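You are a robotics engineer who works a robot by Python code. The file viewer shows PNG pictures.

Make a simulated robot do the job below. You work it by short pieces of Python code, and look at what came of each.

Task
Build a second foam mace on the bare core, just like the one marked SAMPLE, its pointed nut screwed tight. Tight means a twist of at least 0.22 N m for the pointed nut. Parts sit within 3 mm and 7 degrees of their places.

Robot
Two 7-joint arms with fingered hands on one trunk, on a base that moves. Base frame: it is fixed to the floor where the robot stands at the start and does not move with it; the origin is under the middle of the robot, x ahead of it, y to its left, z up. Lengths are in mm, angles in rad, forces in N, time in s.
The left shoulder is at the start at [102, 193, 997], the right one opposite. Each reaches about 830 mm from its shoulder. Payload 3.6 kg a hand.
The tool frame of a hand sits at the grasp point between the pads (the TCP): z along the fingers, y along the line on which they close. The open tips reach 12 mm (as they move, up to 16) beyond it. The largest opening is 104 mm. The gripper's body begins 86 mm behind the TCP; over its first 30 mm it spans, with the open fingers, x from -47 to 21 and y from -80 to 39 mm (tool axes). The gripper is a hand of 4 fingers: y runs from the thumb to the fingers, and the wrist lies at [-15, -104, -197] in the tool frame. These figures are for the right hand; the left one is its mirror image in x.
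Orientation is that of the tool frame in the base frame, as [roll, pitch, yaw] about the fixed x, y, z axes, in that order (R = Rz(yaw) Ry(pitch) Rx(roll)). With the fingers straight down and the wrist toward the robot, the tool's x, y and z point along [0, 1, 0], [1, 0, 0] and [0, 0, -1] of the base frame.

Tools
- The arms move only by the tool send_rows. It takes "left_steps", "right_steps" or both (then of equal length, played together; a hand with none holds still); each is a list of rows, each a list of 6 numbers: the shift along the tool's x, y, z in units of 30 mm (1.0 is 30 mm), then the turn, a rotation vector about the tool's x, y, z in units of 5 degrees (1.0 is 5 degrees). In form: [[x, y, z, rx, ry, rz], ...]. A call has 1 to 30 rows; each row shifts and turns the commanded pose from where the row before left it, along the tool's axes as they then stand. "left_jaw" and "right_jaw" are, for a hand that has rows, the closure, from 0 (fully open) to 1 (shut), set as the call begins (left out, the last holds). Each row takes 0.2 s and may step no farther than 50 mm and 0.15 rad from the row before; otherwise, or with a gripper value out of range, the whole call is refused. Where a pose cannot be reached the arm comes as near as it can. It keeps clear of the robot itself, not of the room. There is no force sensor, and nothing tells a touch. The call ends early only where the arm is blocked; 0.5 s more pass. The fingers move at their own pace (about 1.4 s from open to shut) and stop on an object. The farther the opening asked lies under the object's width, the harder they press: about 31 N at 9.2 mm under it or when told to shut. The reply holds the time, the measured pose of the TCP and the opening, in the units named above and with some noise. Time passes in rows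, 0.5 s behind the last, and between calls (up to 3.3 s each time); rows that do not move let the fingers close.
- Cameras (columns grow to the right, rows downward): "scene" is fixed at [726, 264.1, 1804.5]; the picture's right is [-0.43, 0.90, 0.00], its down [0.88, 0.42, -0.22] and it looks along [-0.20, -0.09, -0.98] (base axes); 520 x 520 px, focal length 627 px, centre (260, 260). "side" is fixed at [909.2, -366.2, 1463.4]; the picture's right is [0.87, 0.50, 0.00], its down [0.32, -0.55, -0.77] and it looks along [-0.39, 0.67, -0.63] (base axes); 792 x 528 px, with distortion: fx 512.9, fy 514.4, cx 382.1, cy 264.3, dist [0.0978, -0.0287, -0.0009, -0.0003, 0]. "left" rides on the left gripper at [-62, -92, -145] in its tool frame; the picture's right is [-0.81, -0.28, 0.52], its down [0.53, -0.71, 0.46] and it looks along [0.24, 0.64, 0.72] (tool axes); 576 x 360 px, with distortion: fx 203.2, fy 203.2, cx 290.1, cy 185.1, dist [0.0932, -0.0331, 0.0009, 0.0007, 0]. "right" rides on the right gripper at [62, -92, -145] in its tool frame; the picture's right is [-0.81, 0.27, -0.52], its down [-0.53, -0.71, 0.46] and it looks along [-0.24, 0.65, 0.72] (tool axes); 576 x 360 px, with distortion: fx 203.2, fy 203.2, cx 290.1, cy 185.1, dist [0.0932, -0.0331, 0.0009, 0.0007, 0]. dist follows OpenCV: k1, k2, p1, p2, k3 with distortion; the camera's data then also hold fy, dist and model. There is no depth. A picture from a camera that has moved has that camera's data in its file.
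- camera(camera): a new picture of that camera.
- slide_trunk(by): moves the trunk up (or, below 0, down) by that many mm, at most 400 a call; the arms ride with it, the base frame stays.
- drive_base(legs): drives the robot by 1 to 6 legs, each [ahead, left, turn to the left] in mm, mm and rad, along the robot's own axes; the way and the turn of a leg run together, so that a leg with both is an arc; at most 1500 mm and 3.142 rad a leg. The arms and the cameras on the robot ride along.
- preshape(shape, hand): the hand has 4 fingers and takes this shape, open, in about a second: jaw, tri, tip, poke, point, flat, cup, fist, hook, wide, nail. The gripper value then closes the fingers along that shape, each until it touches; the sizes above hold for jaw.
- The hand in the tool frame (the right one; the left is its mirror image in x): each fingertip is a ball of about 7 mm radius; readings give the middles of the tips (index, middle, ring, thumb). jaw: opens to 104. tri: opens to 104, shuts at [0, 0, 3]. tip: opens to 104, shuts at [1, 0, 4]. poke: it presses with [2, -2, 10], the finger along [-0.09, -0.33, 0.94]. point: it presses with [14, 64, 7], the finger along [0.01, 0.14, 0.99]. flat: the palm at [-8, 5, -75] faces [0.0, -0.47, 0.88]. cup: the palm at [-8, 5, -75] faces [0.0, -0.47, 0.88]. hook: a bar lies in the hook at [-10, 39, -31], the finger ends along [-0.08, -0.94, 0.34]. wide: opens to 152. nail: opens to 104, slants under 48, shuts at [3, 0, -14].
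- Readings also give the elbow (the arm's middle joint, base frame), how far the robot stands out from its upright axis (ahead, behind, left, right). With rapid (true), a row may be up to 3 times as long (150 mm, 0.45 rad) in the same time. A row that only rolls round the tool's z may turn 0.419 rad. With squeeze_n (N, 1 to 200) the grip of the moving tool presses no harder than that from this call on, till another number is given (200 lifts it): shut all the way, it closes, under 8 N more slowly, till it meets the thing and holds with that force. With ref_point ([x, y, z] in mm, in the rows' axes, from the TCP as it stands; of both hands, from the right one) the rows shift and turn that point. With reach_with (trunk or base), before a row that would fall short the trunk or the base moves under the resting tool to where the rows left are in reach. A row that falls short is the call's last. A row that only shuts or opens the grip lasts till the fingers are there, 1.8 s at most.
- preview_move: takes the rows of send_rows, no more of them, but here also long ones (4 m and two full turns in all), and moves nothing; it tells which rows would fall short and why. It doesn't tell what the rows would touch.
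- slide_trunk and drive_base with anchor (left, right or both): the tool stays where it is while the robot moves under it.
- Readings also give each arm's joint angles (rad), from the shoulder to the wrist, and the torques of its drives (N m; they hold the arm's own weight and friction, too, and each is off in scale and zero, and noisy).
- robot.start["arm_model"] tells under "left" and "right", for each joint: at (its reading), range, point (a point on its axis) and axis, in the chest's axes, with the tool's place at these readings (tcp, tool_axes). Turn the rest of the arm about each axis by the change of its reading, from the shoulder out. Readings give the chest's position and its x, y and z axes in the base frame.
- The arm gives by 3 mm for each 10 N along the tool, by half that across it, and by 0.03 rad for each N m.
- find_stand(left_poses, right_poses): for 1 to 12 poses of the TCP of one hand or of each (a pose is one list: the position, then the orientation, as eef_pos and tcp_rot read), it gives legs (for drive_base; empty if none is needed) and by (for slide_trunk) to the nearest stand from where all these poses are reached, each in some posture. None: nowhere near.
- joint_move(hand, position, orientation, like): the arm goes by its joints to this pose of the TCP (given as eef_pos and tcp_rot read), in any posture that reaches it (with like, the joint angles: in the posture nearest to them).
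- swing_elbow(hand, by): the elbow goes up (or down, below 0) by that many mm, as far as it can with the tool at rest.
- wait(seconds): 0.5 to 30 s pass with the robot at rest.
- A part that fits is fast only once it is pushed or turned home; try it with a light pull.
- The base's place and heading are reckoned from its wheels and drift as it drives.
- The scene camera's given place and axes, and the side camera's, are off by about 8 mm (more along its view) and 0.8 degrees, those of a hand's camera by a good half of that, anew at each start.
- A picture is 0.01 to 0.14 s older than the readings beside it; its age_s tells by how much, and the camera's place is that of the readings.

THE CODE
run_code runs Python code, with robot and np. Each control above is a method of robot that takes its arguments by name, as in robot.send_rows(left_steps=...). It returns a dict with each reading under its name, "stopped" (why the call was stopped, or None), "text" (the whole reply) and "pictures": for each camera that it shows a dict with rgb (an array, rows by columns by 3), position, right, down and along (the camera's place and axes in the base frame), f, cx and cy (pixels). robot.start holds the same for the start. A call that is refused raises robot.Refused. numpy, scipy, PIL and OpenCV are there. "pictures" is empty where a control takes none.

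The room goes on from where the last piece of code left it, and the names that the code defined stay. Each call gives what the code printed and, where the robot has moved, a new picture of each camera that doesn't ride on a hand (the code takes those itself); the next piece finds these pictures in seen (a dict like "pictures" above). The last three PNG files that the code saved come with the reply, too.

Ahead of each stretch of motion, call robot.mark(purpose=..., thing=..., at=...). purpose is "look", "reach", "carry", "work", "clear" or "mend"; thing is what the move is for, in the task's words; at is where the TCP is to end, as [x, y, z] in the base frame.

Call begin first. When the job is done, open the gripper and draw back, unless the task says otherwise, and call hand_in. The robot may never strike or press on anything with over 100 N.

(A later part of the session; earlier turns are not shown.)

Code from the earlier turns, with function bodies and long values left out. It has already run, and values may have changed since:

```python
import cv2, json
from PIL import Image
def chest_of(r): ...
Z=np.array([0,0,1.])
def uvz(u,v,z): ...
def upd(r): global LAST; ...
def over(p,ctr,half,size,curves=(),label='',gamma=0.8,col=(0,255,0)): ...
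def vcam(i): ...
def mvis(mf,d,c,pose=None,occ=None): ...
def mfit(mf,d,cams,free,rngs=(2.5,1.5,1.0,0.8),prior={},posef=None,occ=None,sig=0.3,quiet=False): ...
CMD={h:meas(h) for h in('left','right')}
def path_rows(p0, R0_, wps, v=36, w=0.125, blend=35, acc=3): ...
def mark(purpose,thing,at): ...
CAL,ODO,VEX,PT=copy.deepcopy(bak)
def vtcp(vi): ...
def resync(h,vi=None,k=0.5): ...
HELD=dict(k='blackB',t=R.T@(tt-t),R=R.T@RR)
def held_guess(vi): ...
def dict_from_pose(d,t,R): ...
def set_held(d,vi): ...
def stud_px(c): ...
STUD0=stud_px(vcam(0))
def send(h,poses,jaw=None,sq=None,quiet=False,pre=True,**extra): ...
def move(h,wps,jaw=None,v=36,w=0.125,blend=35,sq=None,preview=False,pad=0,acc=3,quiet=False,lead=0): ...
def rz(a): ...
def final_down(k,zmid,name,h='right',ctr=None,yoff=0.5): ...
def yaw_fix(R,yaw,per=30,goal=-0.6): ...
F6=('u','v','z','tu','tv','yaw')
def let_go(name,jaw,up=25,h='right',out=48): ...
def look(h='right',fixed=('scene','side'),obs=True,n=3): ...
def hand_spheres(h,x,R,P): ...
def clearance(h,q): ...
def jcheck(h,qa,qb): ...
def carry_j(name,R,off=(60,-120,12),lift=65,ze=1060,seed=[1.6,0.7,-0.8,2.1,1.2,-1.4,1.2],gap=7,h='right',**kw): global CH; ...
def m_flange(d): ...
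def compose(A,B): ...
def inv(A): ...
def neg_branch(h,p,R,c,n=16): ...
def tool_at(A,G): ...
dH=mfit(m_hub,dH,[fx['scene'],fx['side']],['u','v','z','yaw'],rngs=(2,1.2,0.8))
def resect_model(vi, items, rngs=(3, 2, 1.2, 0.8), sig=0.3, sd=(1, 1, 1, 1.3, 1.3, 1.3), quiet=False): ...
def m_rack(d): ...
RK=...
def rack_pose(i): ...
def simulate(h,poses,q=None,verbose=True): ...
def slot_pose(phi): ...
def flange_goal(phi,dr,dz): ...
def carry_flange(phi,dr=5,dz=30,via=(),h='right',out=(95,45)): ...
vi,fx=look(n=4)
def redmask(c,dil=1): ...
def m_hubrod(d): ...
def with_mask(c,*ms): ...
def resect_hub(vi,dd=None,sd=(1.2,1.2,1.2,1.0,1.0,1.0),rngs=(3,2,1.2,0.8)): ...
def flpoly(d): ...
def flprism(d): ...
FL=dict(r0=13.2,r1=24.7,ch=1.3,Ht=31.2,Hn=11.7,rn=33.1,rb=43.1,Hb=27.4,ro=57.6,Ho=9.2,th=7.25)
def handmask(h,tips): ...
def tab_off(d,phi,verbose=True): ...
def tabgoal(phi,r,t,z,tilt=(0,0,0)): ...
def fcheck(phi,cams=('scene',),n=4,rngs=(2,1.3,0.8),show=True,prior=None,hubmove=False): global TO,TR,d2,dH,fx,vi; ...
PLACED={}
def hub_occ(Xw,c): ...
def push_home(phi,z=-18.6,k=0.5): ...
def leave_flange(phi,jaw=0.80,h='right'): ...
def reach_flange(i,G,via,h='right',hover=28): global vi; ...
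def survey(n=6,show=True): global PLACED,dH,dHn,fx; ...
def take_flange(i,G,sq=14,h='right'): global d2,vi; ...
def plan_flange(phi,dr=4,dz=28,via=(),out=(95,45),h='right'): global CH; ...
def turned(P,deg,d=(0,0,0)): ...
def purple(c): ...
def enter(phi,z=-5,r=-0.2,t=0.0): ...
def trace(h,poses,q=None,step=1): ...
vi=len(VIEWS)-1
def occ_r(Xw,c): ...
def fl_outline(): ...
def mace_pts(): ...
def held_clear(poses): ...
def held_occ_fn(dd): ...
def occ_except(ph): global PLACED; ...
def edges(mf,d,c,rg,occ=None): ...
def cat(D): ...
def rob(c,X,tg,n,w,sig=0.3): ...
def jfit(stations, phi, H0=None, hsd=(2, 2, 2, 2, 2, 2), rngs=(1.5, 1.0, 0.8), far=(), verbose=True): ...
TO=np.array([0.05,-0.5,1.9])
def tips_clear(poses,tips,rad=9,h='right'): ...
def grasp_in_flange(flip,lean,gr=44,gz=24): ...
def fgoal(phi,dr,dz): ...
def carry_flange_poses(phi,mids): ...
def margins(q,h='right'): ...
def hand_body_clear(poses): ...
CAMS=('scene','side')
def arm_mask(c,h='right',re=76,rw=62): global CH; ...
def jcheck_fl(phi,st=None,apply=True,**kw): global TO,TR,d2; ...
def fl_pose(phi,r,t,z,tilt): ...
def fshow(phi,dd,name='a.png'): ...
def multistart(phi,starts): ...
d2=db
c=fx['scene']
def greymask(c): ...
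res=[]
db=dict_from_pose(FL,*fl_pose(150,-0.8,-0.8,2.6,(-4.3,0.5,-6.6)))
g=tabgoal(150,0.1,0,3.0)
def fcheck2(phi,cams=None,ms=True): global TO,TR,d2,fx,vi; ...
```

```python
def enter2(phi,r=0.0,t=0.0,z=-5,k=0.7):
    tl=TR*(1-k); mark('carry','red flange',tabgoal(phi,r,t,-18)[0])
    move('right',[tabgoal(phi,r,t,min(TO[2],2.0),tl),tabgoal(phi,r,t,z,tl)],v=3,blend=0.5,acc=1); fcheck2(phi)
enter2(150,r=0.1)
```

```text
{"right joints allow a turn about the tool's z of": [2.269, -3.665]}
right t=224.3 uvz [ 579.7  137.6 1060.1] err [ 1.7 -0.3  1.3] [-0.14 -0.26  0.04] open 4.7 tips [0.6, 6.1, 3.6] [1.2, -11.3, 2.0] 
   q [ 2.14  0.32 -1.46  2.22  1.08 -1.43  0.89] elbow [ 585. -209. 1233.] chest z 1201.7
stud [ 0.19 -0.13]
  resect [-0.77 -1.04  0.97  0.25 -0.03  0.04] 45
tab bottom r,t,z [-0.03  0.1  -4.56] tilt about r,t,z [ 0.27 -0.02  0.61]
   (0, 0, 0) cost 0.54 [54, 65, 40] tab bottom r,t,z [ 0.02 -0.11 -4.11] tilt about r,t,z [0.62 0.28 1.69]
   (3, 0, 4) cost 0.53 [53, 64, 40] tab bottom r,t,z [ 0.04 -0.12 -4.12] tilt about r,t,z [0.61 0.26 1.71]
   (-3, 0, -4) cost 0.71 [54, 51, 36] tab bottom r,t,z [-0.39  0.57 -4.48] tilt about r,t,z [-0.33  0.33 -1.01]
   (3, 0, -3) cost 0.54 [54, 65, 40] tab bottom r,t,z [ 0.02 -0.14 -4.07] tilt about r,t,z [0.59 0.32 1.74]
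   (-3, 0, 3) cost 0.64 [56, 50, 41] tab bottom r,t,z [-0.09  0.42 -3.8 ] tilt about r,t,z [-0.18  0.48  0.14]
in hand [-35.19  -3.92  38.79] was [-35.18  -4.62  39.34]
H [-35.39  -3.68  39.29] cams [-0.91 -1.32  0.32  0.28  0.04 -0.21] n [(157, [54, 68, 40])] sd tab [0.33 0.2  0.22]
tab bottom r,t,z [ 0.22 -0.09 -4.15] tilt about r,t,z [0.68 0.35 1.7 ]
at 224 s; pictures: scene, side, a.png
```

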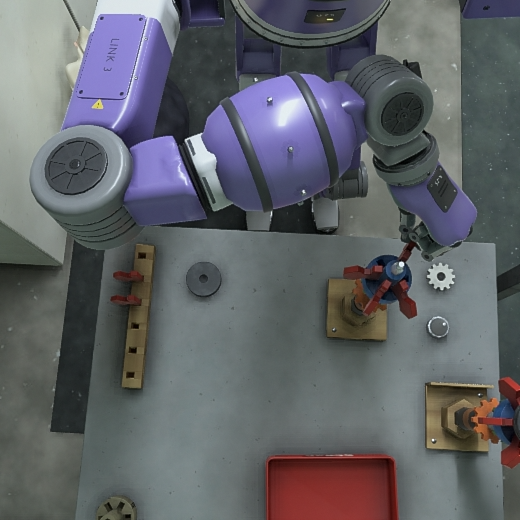

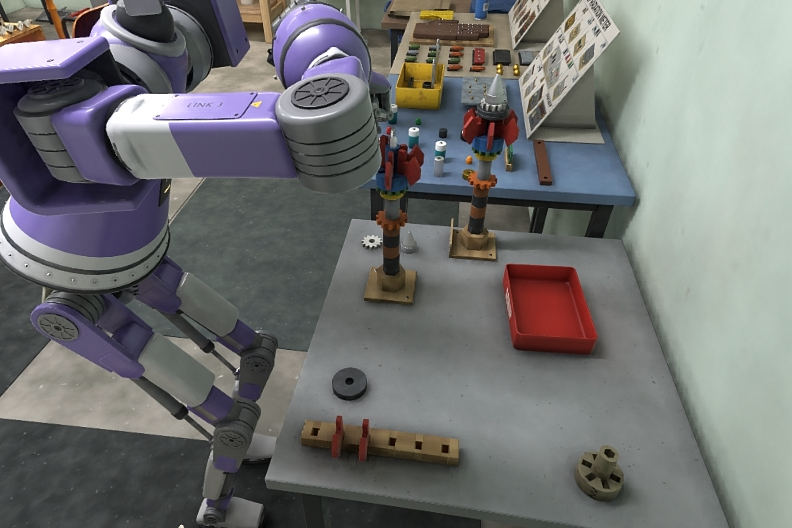

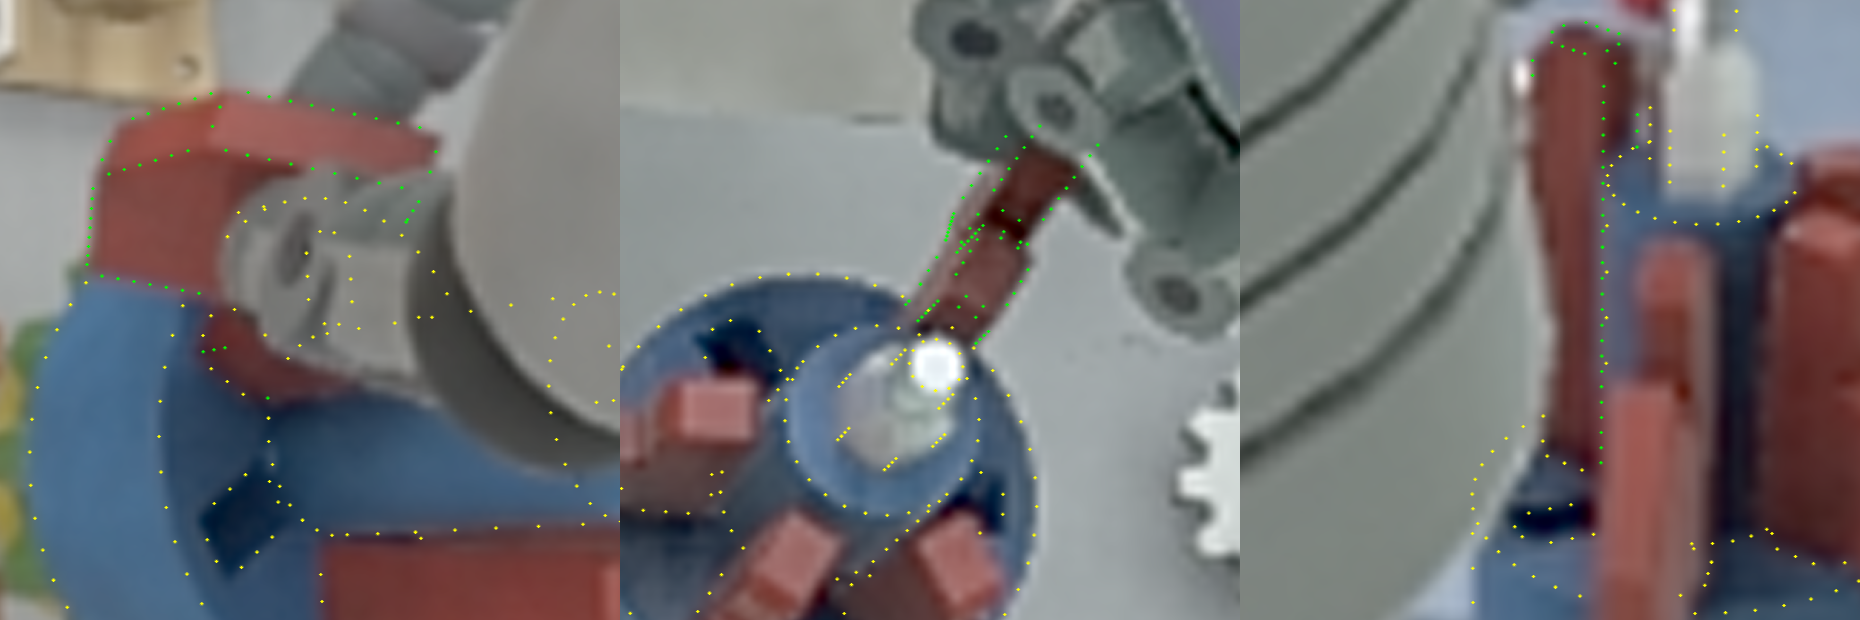

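```python
TO[0]+=0.4
push_home(150,z=-18.8); fcheck2(150,ms=False)
```

```text
{"right joints allow a turn about the tool's z of": [2.269, -3.665]}
right t=225.2 uvz [ 579.6  137.6 1045.8] err [ 2.  -0.2  0.8] [ 0.04 -0.18  0.03] open 4.7 tips [0.6, 6.1, 3.6] [1.2, -11.3, 2.0] 
   q [ 2.12  0.32 -1.48  2.23  1.04 -1.42  0.9 ] elbow [ 585. -206. 1224.] chest z 1201.7
stud [0.09 1.03]
  resect [-1.1  -0.27  0.58  0.01 -0.11 -0.03] 43
tab bottom r,t,z [ -0.01  -0.46 -19.41] tilt about r,t,z [0.51 0.3  1.64]
   (0, 0, 0) cost 0.55 [51, 43, 11] tab bottom r,t,z [ -1.68  -0.21 -19.41] tilt about r,t,z [0.88 1.38 0.52]
in hand [-36.74  -4.22  39.3 ] was [-35.39  -3.68  39.29]
H [-36.93  -3.81  40.16] cams [-1.1  -0.47 -0.37  0.07 -0.26 -0.29] n [(154, [53, 42, 13])] sd tab [0.4  0.27 0.3 ]
tab bottom r,t,z [ -1.5   -0.12 -19.5 ] tilt about r,t,z [0.97 1.26 0.53]
at 225 s; pictures: scene, side, a.png
```

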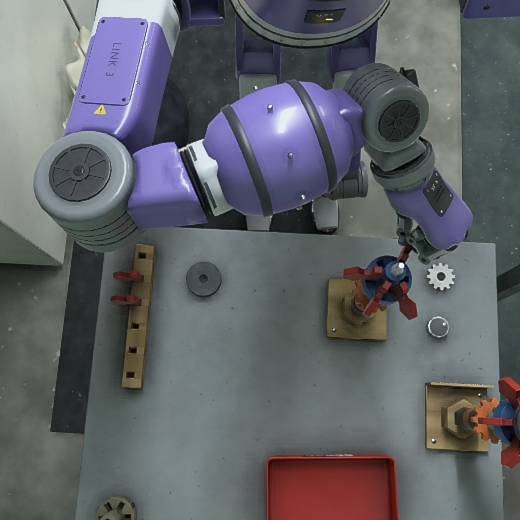

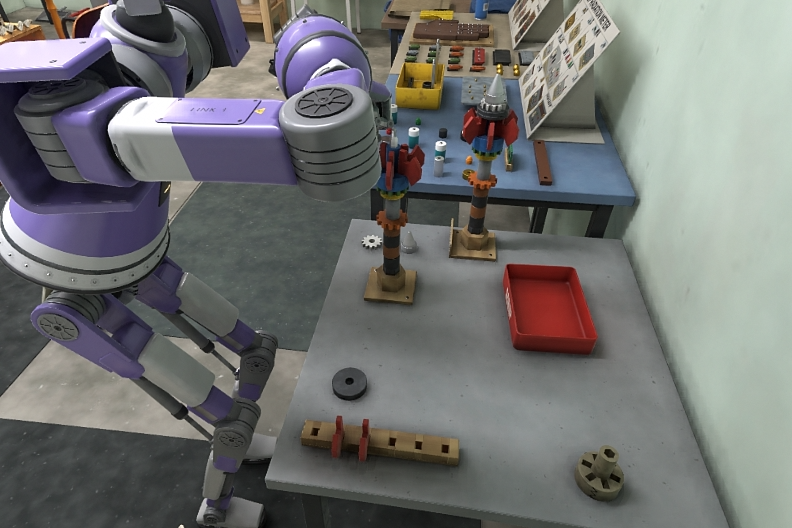

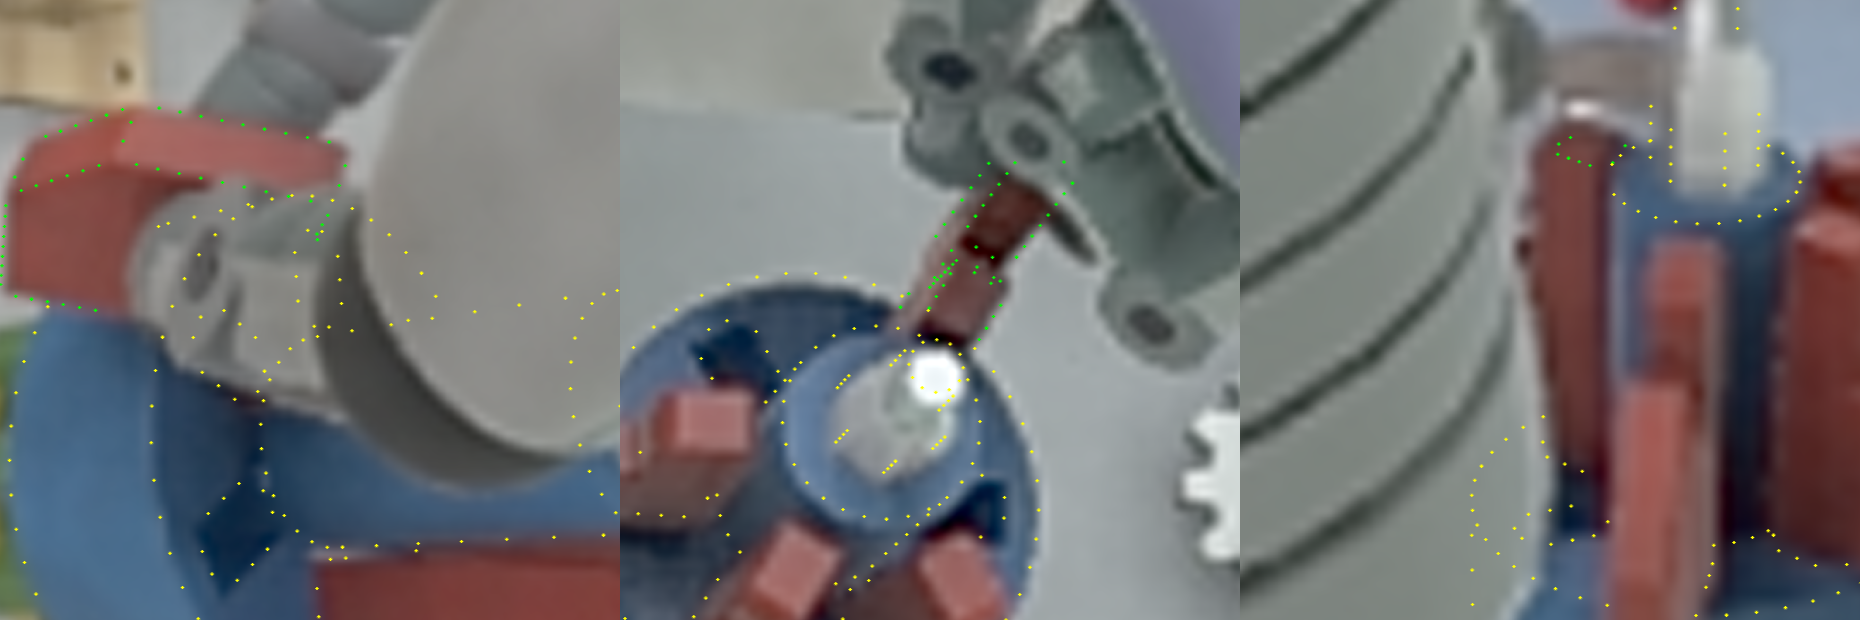

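```python
CH=chest_of(LAST); p0,R=CMD['right']; Rs=slot_pose(150)[1]
G=grasp_in_flange(1,15,44.5,25); pg,Rg=compose(rack_pose(1),G)
via=[(p0+Rs@np.array([12,0,28.]),R),turned((p0+Rs@np.array([16,30,50.]),R),14),(uvz(565,-40,1045),rz(-65)@Rg)]
poses=path_rows(p0,R,via+[(pg+Z*85,Rg),(pg+Z*28,Rg)],blend=40,acc=4); q=trace('right',poses,step=2); simulate('right',poses+[(pg,Rg)])
PLACED[150]=1; print(tips_clear(poses,[[0,17.6,4.6],[0,-17.7,2.7]]),hand_body_clear(poses)); PLACED.pop(150)
```

```text
0 [ 574.  140. 1053.] [ 2.13  0.3  -1.47  2.23  1.06 -1.43  0.91] e 0.0 [-18. 141. 280.]
2 [ 561.  137. 1080.] [ 2.17  0.32 -1.4   2.25  1.16 -1.42  0.85] e 0.0 [ -3. 154. 307.]
4 [ 550.  105. 1089.] [ 2.15  0.5  -1.33  2.34  1.29 -1.29  0.55] e 0.0 [  2. 183. 316.]
6 [ 555.   51. 1073.] [ 2.05  0.76 -1.3   2.4   1.46 -1.14  0.1 ] e 0.0 [ 14. 214. 300.]
8 [ 561.   -4. 1056.] [ 1.95  0.99 -1.26  2.38  1.72 -1.07 -0.46] e 0.0 [ 50. 251. 283.]
10 [ 566.  -57. 1032.] [ 1.84  1.16 -1.24  2.29  1.96 -1.12 -1.01] e 0.0 [ 99. 293. 259.]
12 [ 568. -109.  997.] [ 1.74  1.25 -1.25  2.17  2.1  -1.25 -1.49] e 0.0 [150. 337. 224.]
14 [ 571. -160.  961.] [ 1.66  1.28 -1.28  2.02  2.15 -1.43 -1.89] e 0.0 [202. 384. 188.]
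16 [ 573. -212.  926.] [ 1.61  1.27 -1.32  1.86  2.11 -1.6  -2.25] e 0.0 [255. 429. 153.]
18 [ 575. -263.  890.] [ 1.57  1.24 -1.36  1.7   2.   -1.75 -2.59] e 0.0 [308. 472. 117.]
20 [ 576. -285.  843.] [ 1.51  1.19 -1.41  1.58  1.91 -1.74 -2.78] e 0.0 [328. 489.  70.]
22 [ 576. -285.  818.] [ 1.48  1.16 -1.42  1.54  1.88 -1.69 -2.82] e 0.0 [328. 489.  45.]
end q [ 1.44  1.12 -1.44  1.47  1.86 -1.64 -2.86] elbow [ 434. -421. 1107.] min margin 0.11 err 0.0 torso 496 clear [-18. 141.  17.]
[  2.   9.  16.  24.  27.  37.  45.  48.  57.  75.  98. 123. 151. 180. 210. 241. 272. 304. 336. 361. 374. 383. 387.] [ -5.   6.  16.  26.  33.  35.  39.  51.  58.  70.  84. 103. 127. 154. 181. 211. 241. 269. 298. 320. 329. 333. 336.]
at 225 s; pictures: none, as the robot has not moved
```

```python
_=leave_flange(150)
reach_flange(1,G,via)
out=survey(); FLP={ph:d for ph,(d,o) in out.items()}
c=vcam(vi); Xw,T,a,n,vis=mvis(m_rack,RK,c); Image.fromarray(over(c,np.array([300,240.]),90,700,[a[vis]],gamma=0.7)).save('b.png')
t,R=vtcp(vi); A=inv(rack_pose(1)); print('tips in flange',[(A[0]+A[1]@(t+R@x)).round(1) for x in np.array(LAST['right_fingertips'])])
```

```text
right t=226.8 uvz [ 579.6  137.5 1045.4] err [ 2.6 -0.4  0.4] [-0.14 -0.06 -0.1 ] open 21.7 tips [-0.1, 17.1, 4.5] [0.7, -18.0, 2.3] 
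   q [ 2.11  0.32 -1.48  2.23  1.04 -1.42  0.9 ] elbow [ 585. -206. 1224.] chest z 1201.7
end q [ 1.48  1.16 -1.42  1.54  1.88 -1.69 -2.82] elbow [ 429. -427. 1118.] min margin 0.11 err 0.0 torso 498 clear [-18. 141.  45.]
{"right joints allow a turn about the tool's z of": [2.793, -0.349]}
right t=231.9 uvz [ 578.  -284.5  818.1] err [1.7 0.2 0.4] [-0.05  0.25 -0.27] open 21.7 tips [-0.1, 17.1, 4.5] [0.7, -18.0, 2.3] 
   q [ 1.49  1.16 -1.42  1.54  1.89 -1.7  -2.81] elbow [ 429. -428. 1119.] chest z 1199.0
  resect [-0.71  1.1   0.34 -0.47 -0.05 -0.3 ] 199
stud [0.07 0.03]
u=614.53(0.06) v=111.11(0.07) z=1062.29(0.12) yaw=27.71(0.37) n [137, 90] cost 0.58
-30 tab bottom r,t,z [ -1.15  -0.33 -17.53] tilt about r,t,z [-0.6   2.2   0.26]
-90 tab bottom r,t,z [ -1.59   0.48 -17.38] tilt about r,t,z [ 0.47  3.38 -0.95]
30 tab bottom r,t,z [ -1.05   0.09 -17.53] tilt about r,t,z [ 0.12  2.34 -0.19]
150 tab bottom r,t,z [ -0.69   0.02 -17.94] tilt about r,t,z [0.64 1.92 0.67]
tips in flange [array([ 42.4, -19. ,  51.9]), array([ 47.2,   2.6, 103.5]), array([ 34.2,   5.2, 115.6]), array([43.9, 16.2, 53.6])]
at 232 s; pictures: scene, side, a.png, b.png
```

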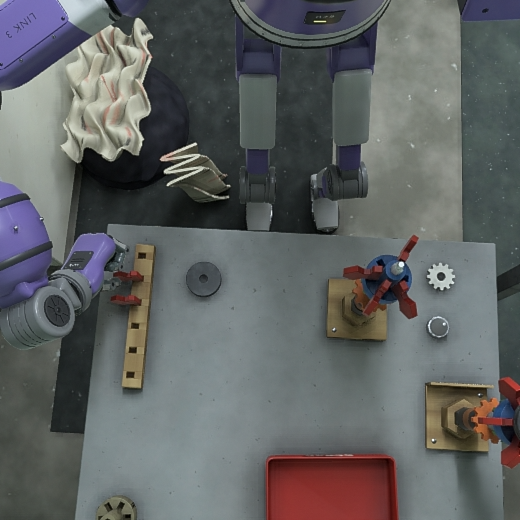

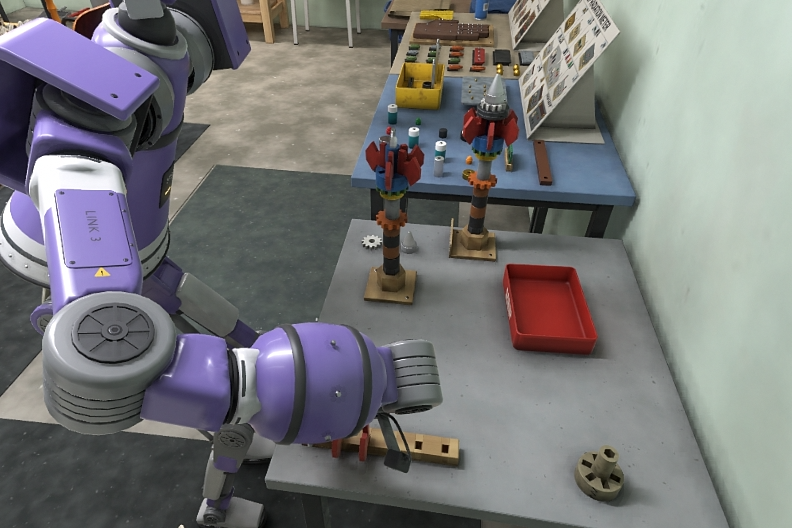

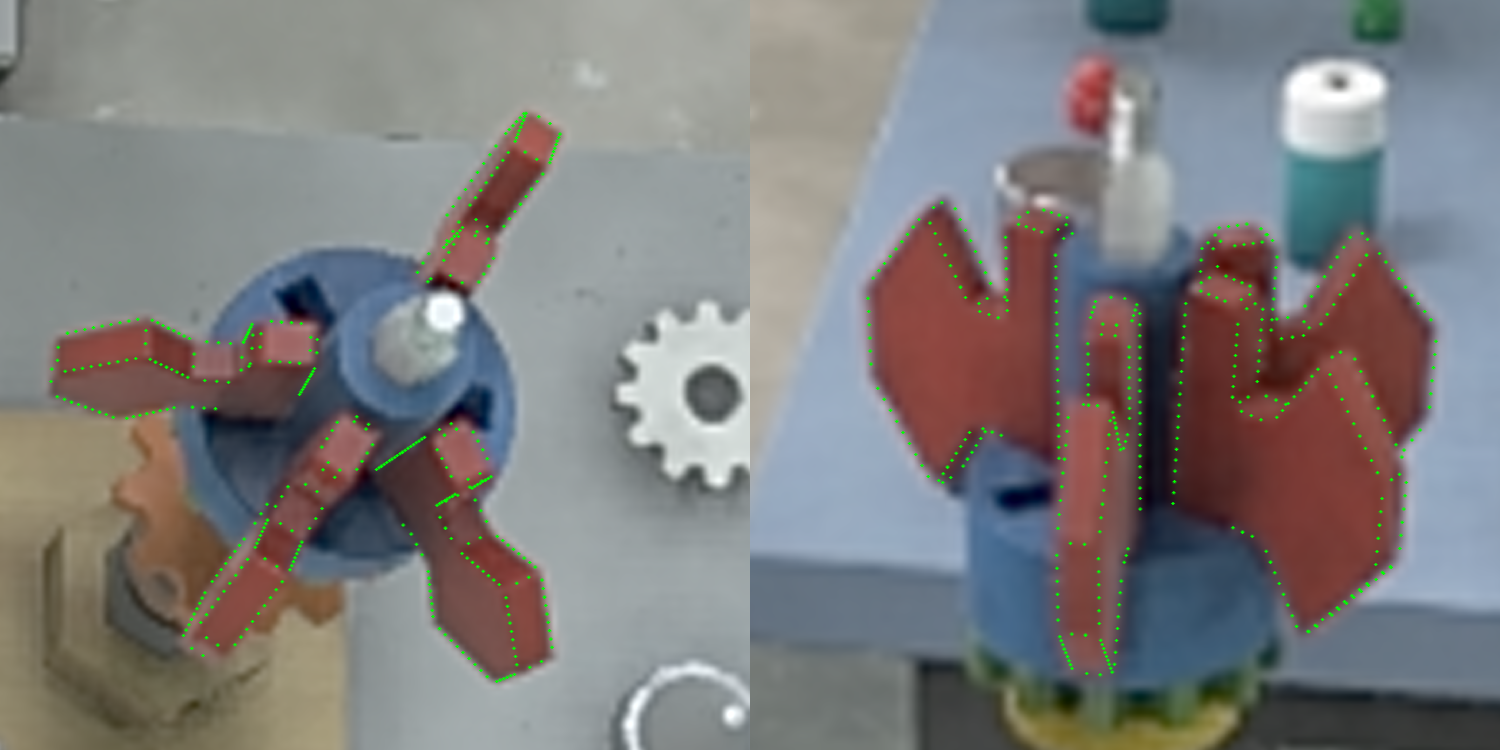

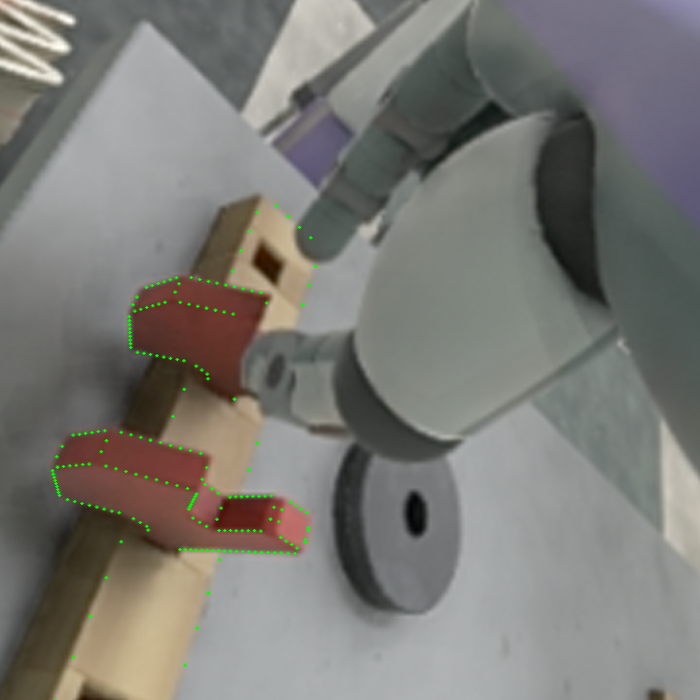

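```python
for k in('u','v'): dH[k]=dHn[k]
dH['yaw']=0.5*(dH['yaw']+dHn['yaw'])
take_flange(1,G,sq=12)
CH=chest_of(LAST)
mids=[(uvz(570,-75,1025),fgoal(225,0,0)[1])]
poses=carry_flange_poses(210,mids); q=trace('right',poses,step=2); print(held_clear(poses)); simulate('right',poses); simulate('right',[fgoal(210,0,0)],q=q); print(hand_body_clear(poses+[fgoal(210,0,0)]))
```

```text
{"right joints allow a turn about the tool's z of": [2.094, -0.175]}
right t=233.1 uvz [ 580.  -283.9  790. ] err [3.7 0.8 0.3] [-0.05  0.25 -0.27] open 21.7 tips [-0.1, 17.1, 4.5] [0.7, -18.0, 2.3] 
   q [ 1.44  1.12 -1.43  1.47  1.86 -1.66 -2.85] elbow [ 436. -420. 1106.] chest z 1198.9
right t=234.6 uvz [ 579.8 -284.   790.5] err [3.5 0.7 0.8] [-0.11  0.31 -0.31] open 4.8 tips [0.1, 7.2, 3.9] [-0.4, -11.5, 2.8] 
   q [ 1.44  1.12 -1.43  1.47  1.86 -1.66 -2.85] elbow [ 438. -425. 1105.] chest z 1198.9
  resect [ 0.64 -0.74  0.95  0.12  0.44 -0.22] 124
u=577.80(0.58) v=-237.90(0.46) tu=3.41(0.50) tv=0.10(0.47) yaw=-90.95(0.59) n [35] cost 0.42
in hand [-37.15  -0.77  39.84] was [0. 0. 0.]
tips in flange [array([44.7, -8.2, 26. ]), array([44.6, 10.5, 27.2])]
0 [ 576. -286.  799.] [ 1.45  1.14 -1.42  1.5   1.87 -1.67 -2.84] e 0.0 [329. 490.  26.]
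2 [ 576. -287.  840.] [ 1.51  1.2  -1.39  1.58  1.9  -1.74 -2.78] e 0.0 [331. 492.  67.]
4 [ 575. -255.  891.] [ 1.57  1.24 -1.34  1.73  2.01 -1.74 -2.53] e 0.0 [299. 463. 118.]
6 [ 574. -200.  932.] [ 1.63  1.24 -1.3   1.88  2.11 -1.63 -2.17] e 0.0 [243. 416. 159.]
8 [ 572. -146.  972.] [ 1.7   1.2  -1.26  2.01  2.15 -1.49 -1.81] e 0.0 [187. 369. 199.]
10 [ 570.  -91. 1012.] [ 1.79  1.13 -1.23  2.12  2.13 -1.36 -1.43] e 0.0 [131. 320. 239.]
12 [ 567.  -33. 1044.] [ 1.89  0.98 -1.23  2.17  2.06 -1.26 -1.09] e 0.0 [ 75. 272. 271.]
14 [ 562.   29. 1072.] [ 1.99  0.8  -1.25  2.17  1.97 -1.19 -0.78] e 0.0 [ 27. 228. 299.]
16 [ 560.   80. 1093.] [ 2.08  0.64 -1.28  2.12  1.88 -1.14 -0.55] e 0.0 [ -0. 194. 320.]
18 [ 570.   89. 1075.] [ 2.04  0.62 -1.31  2.09  1.84 -1.12 -0.58] e 0.0 [-13. 181. 302.]
[371. 363. 351. 330. 301. 268. 237. 206. 176. 147. 121.  94.  66.  39.  20.  19.  18.  10.   5.]
end q [ 2.04  0.62 -1.31  2.09  1.84 -1.12 -0.58] elbow [ 561. -300. 1202.] min margin 0.16 err 0.0 torso 290 clear [-13. 181.  26.]
end q [ 1.99  0.62 -1.36  2.1   1.78 -1.08 -0.6 ] elbow [ 561. -300. 1187.] min margin 0.42 err 0.0 torso 300 clear [-24. 177. 274.]
[343. 338. 332. 316. 288. 258. 228. 196. 166. 138. 110.  87.  72.  61.  52.  46.  47.  35.  28.  15.]
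at 235 s; pictures: scene, side, b.png
```

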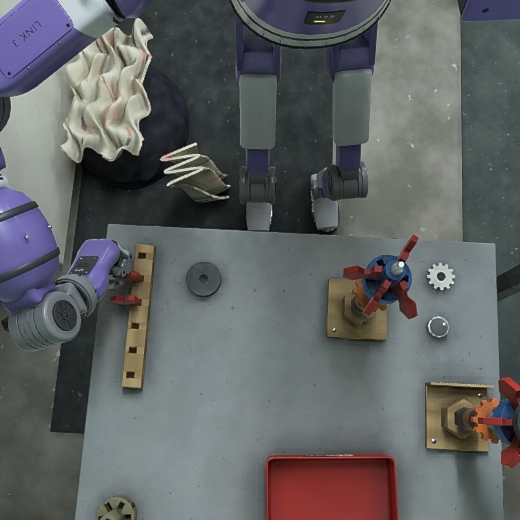

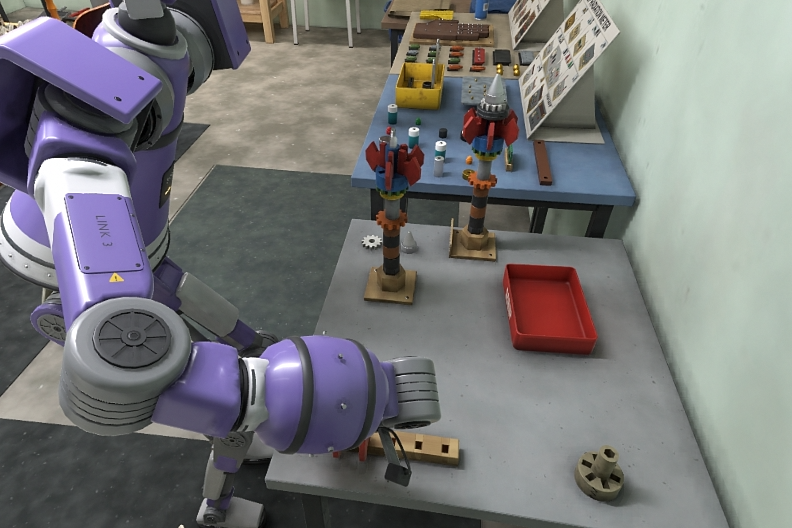

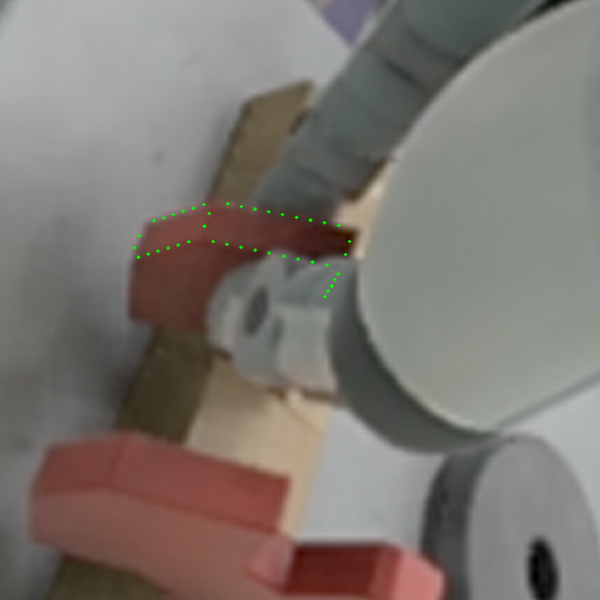

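```python
d2=dict(d2,tu=1.5,tv=0)
mids=[(uvz(556,-60,1040),fgoal(222,0,0)[1])]
poses=carry_flange_poses(210,mids); print(held_clear(poses)); simulate('right',poses)
mark('carry','red flange',fgoal(210,0,0)[0]); send('right',poses)
fcheck2(-150)
```

```text
[371. 362. 350. 328. 299. 267. 236. 205. 176. 149. 124.  99.  72.  45.  25.  21.  18.  10.   5.]
end q [ 2.04  0.62 -1.31  2.09  1.84 -1.12 -0.58] elbow [ 561. -300. 1201.] min margin 0.16 err 0.0 torso 290 clear [-13. 181.  26.]
{"right joints allow a turn about the tool's z of": [3.142, -2.967]}
right t=238.9 uvz [ 571.6   89.4 1074. ] err [ 1.4  0.6 -0.8] [ 0.21 -0.05 -0.07] open 4.8 tips [2.8, 6.9, 4.6] [0.6, -10.0, 2.3] 
   q [ 2.03  0.62 -1.31  2.09  1.83 -1.12 -0.58] elbow [ 559. -299. 1202.] chest z 1199.6
stud [ 0.05 -0.  ]
  resect [-0.19 -1.01  0.51  0.19  0.02 -0.  ] 27
tab bottom r,t,z [ 2.9  -0.81 10.08] tilt about r,t,z [-0.06  0.29 -0.  ]
   (0, 0, 0) cost 0.63 [58, 112, 41] tab bottom r,t,z [ 6.07  0.65 10.99] tilt about r,t,z [ 4.55 -2.22  5.89]
   (3, 0, 4) cost 0.59 [58, 111, 42] tab bottom r,t,z [ 6.12  0.65 11.02] tilt about r,t,z [ 4.54 -2.3   6.06]
   (-3, 0, -4) cost 0.68 [45, 109, 39] tab bottom r,t,z [ 5.76  0.14 10.53] tilt about r,t,z [ 0.89 -2.28  3.42]
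   (3, 0, -3) cost 0.63 [58, 112, 41] tab bottom r,t,z [ 6.08  0.64 10.99] tilt about r,t,z [ 4.54 -2.24  5.95]
   (-3, 0, 3) cost 0.75 [44, 56, 37] tab bottom r,t,z [ 4.6  -0.15  9.29] tilt about r,t,z [-3.5  -1.83 -1.16]
in hand [-34.6    1.18  39.25] was [-37.15  -0.77  39.84]
H [-34.54   0.76  38.75] cams [-0.49 -1.17  1.44 -0.27  0.28  0.05] n [(229, [59, 110, 42])] sd tab [0.14 0.17 0.22]
tab bottom r,t,z [ 6.11  0.37 10.71] tilt about r,t,z [ 4.32 -2.22  5.82]
at 239 s; pictures: scene, side, a.png
```

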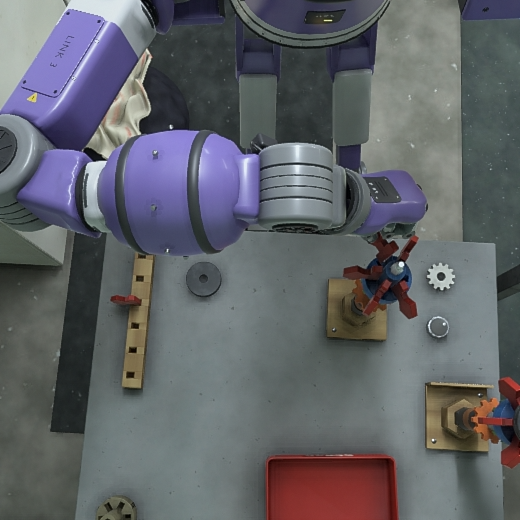

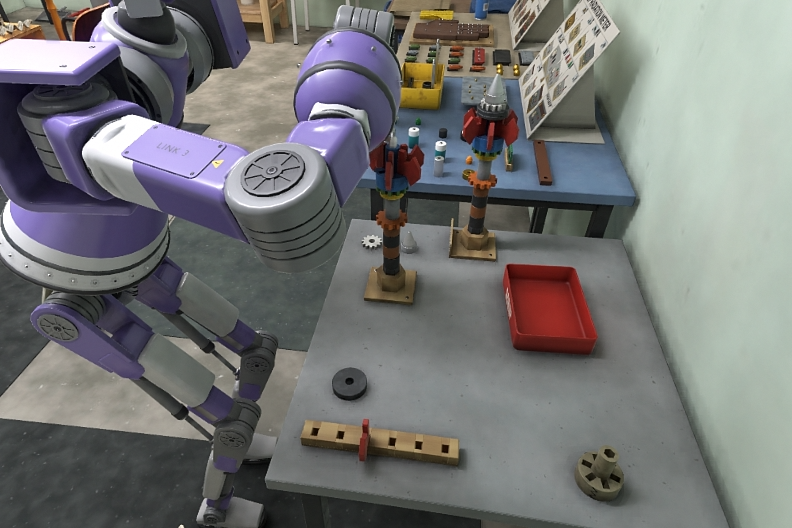

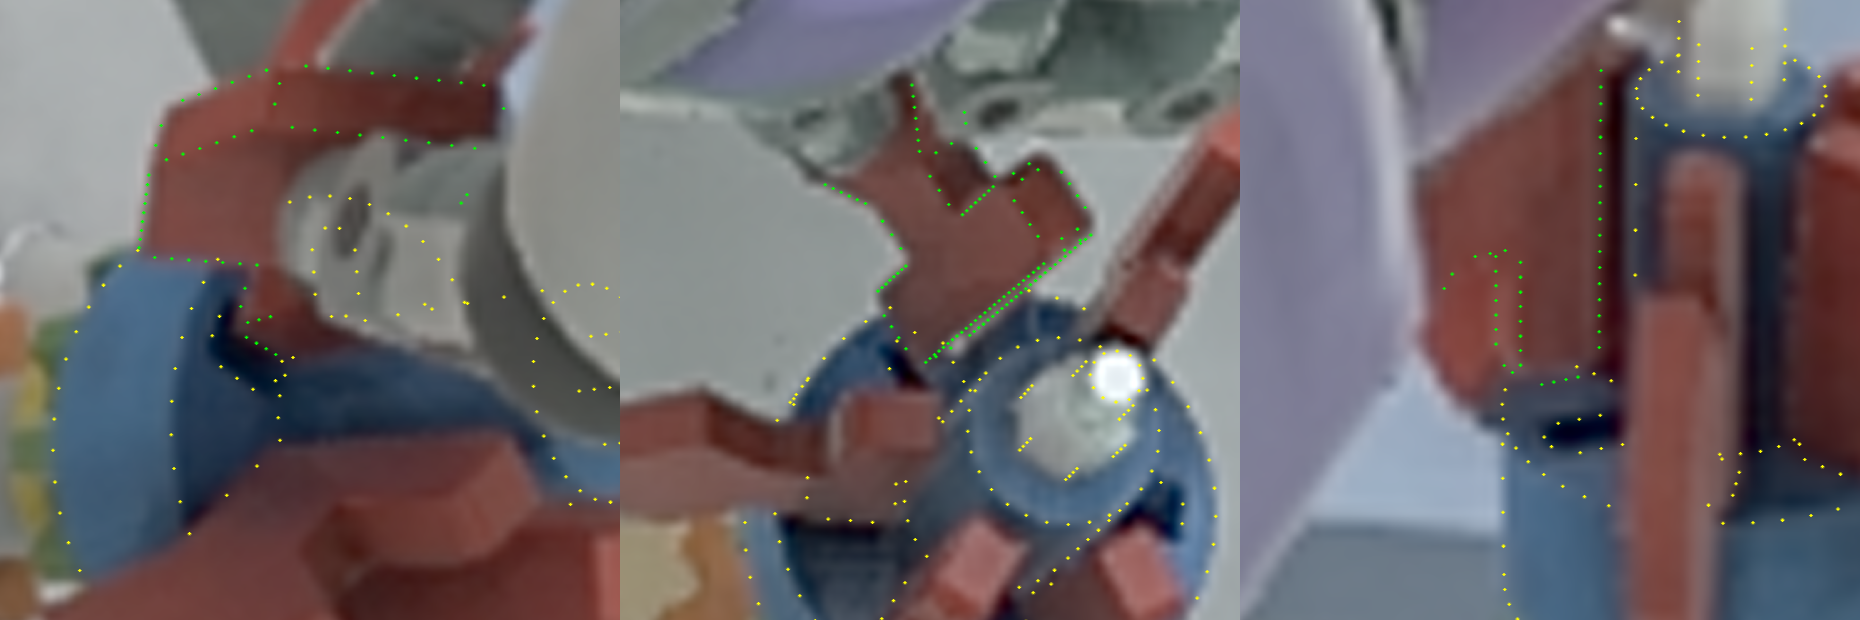

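```python
g=tabgoal(-150,0.3,0,3.2); simulate('right',[g]); move('right',[g],v=6,w=0.035,acc=2); fcheck2(-150)
```

```text
end q [ 1.99  0.68 -1.32  2.16  1.72 -1.   -0.47] elbow [ 552. -316. 1188.] min margin 0.35 err 0.0 torso 289 clear [-18. 178. 293.]
{"right joints allow a turn about the tool's z of": [1.047, -2.967]}
right t=240.2 uvz [ 576.5   90.2 1065.9] err [ 2.5 -1.4  0.3] [ 0.17  0.2  -0.02] open 5.3 tips [2.8, 6.9, 4.6] [1.4, -10.0, 2.1] 
   q [ 2.01  0.68 -1.33  2.15  1.75 -1.   -0.49] elbow [ 552. -320. 1192.] chest z 1198.7
stud [ 0.06 -0.01]
  resect [-0.81 -0.75  0.43  0.15 -0.08  0.03] 22
tab bottom r,t,z [0.33 1.11 4.02] tilt about r,t,z [-0.24 -0.2   0.02]
   (0, 0, 0) cost 0.71 [58, 98, 55] tab bottom r,t,z [1.45 2.03 4.6 ] tilt about r,t,z [ 0.81 -0.17  0.1 ]
   (3, 0, 4) cost 0.67 [59, 97, 54] tab bottom r,t,z [2.21 2.77 4.99] tilt about r,t,z [ 1.39 -0.97  0.11]
   (-3, 0, -4) cost 0.60 [56, 94, 53] tab bottom r,t,z [2.37 2.9  5.08] tilt about r,t,z [ 1.46 -1.19  0.01]
   (3, 0, -3) cost 0.60 [56, 95, 54] tab bottom r,t,z [2.36 2.9  5.07] tilt about r,t,z [ 1.46 -1.19 -0.01]
   (-3, 0, 3) cost 0.60 [56, 95, 53] tab bottom r,t,z [2.38 2.9  5.08] tilt about r,t,z [ 1.47 -1.2   0.03]
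in hand [-33.25  -0.63  37.51] was [-34.54   0.76  38.75]
H [-33.58  -1.32  37.17] cams [-1.28 -1.23  1.23 -0.01 -0.2  -0.28] n [(202, [56, 95, 53])] sd tab [0.16 0.18 0.21]
tab bottom r,t,z [2.27 2.54 4.66] tilt about r,t,z [ 1.32 -0.86 -0.86]
at 240 s; pictures: scene, side, a.png
```

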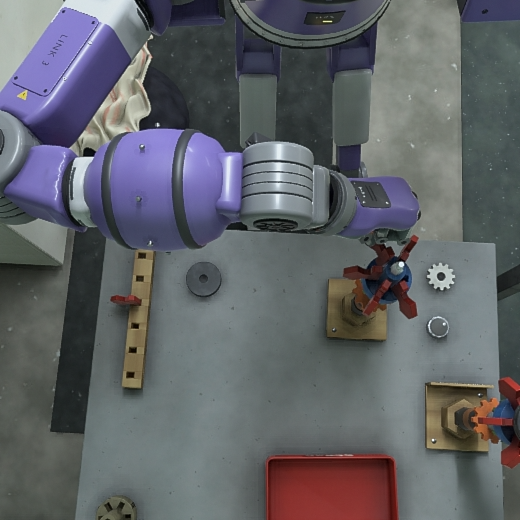

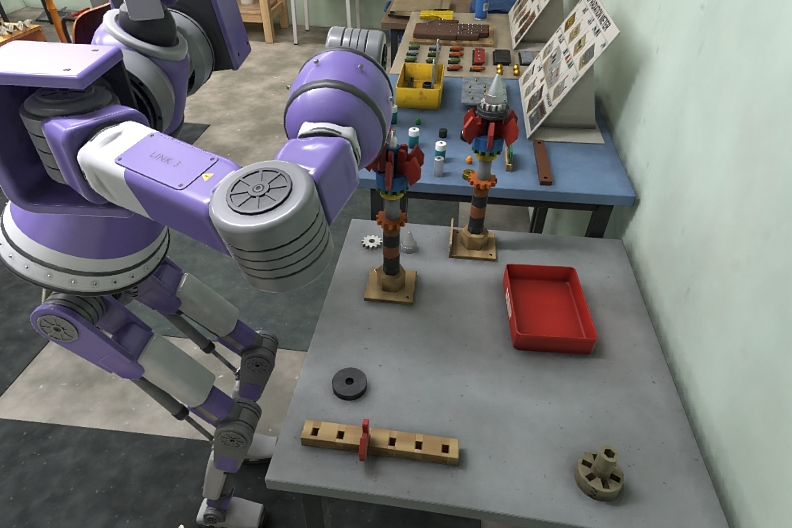

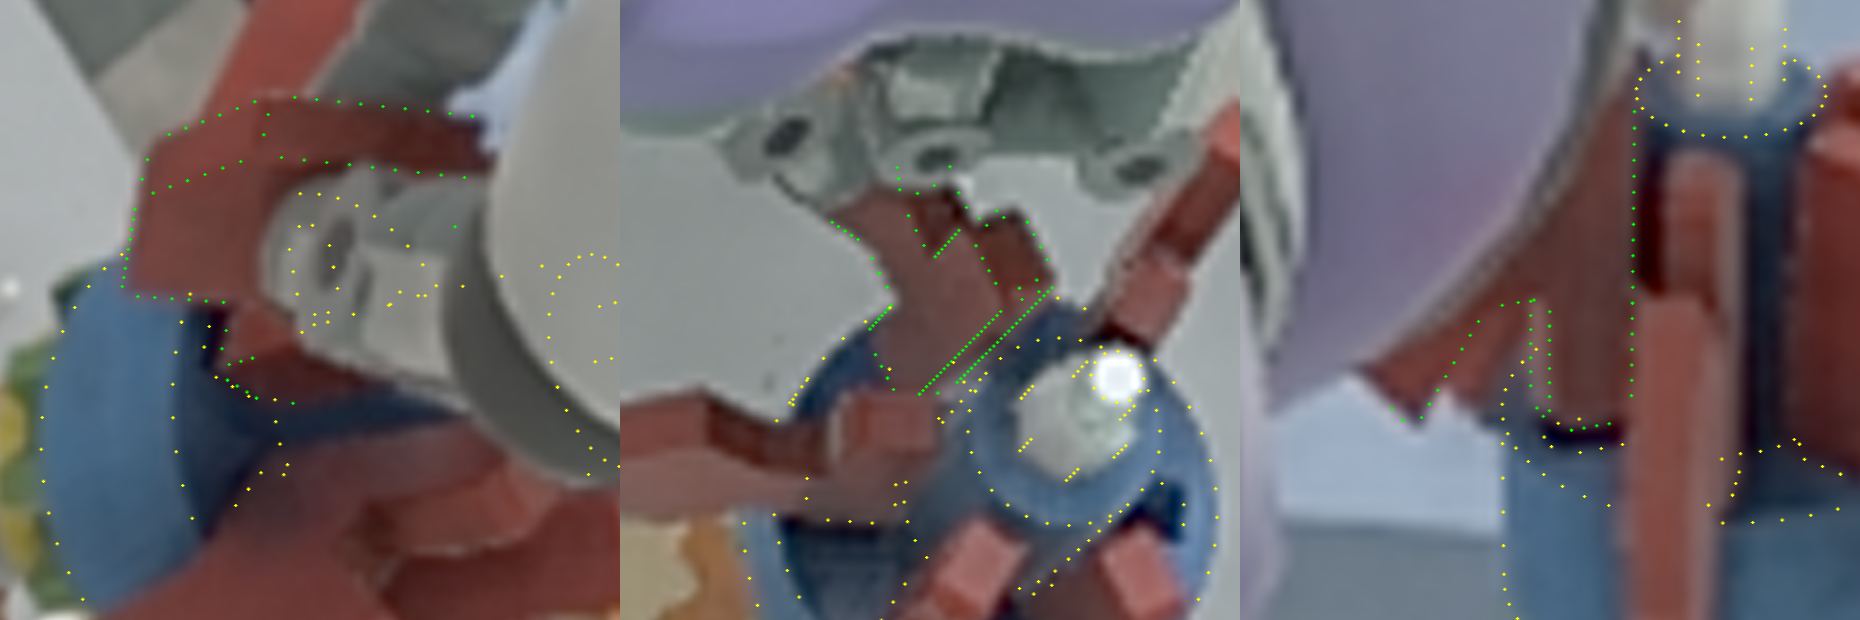

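```python
g=tabgoal(-150,0.1,0,2.3,TR*0.4); move('right',[g],v=2,w=0.02,acc=1); fcheck2(-150)
```

```text
{"right joints allow a turn about the tool's z of": [1.047, -2.967]}
right t=240.8 uvz [ 576.    91.1 1064.2] err [ 1.1 -2.4  0.9] [-0.62  0.11 -0.08] open 5.3 tips [2.8, 6.9, 4.6] [1.4, -10.0, 2.1] 
   q [ 2.    0.68 -1.33  2.15  1.75 -0.99 -0.5 ] elbow [ 551. -319. 1189.] chest z 1198.7
stud [0.06 0.01]
  resect [-0.52  0.4   0.04 -0.06 -0.04  0.  ] 22
tab bottom r,t,z [1.48 1.38 2.44] tilt about r,t,z [ 0.85 -0.69 -0.3 ]
   (0, 0, 0) cost 0.67 [61, 88, 47] tab bottom r,t,z [0.85 0.3  2.24] tilt about r,t,z [0.26 0.35 0.54]
   (3, 0, 4) cost 0.68 [61, 88, 47] tab bottom r,t,z [0.87 0.31 2.22] tilt about r,t,z [0.28 0.31 0.53]
   (-3, 0, -4) cost 0.68 [61, 88, 47] tab bottom r,t,z [0.91 0.35 2.24] tilt about r,t,z [0.3  0.25 0.49]
   (3, 0, -3) cost 0.68 [61, 88, 47] tab bottom r,t,z [0.87 0.33 2.22] tilt about r,t,z [0.29 0.29 0.48]
   (-3, 0, 3) cost 0.66 [59, 89, 47] tab bottom r,t,z [1.13 0.45 2.35] tilt about r,t,z [0.37 0.03 0.6 ]
in hand [-33.61  -0.23  37.13] was [-33.58  -1.32  37.17]
H [-34.02  -0.87  37.62] cams [-0.66 -0.26  0.15 -0.42 -0.06  0.09] n [(196, [60, 85, 45])] sd tab [0.19 0.19 0.22]
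tab bottom r,t,z [1.   0.25 1.92] tilt about r,t,z [ 0.31  0.22 -0.52]
at 241 s; pictures: scene, side, a.png
```

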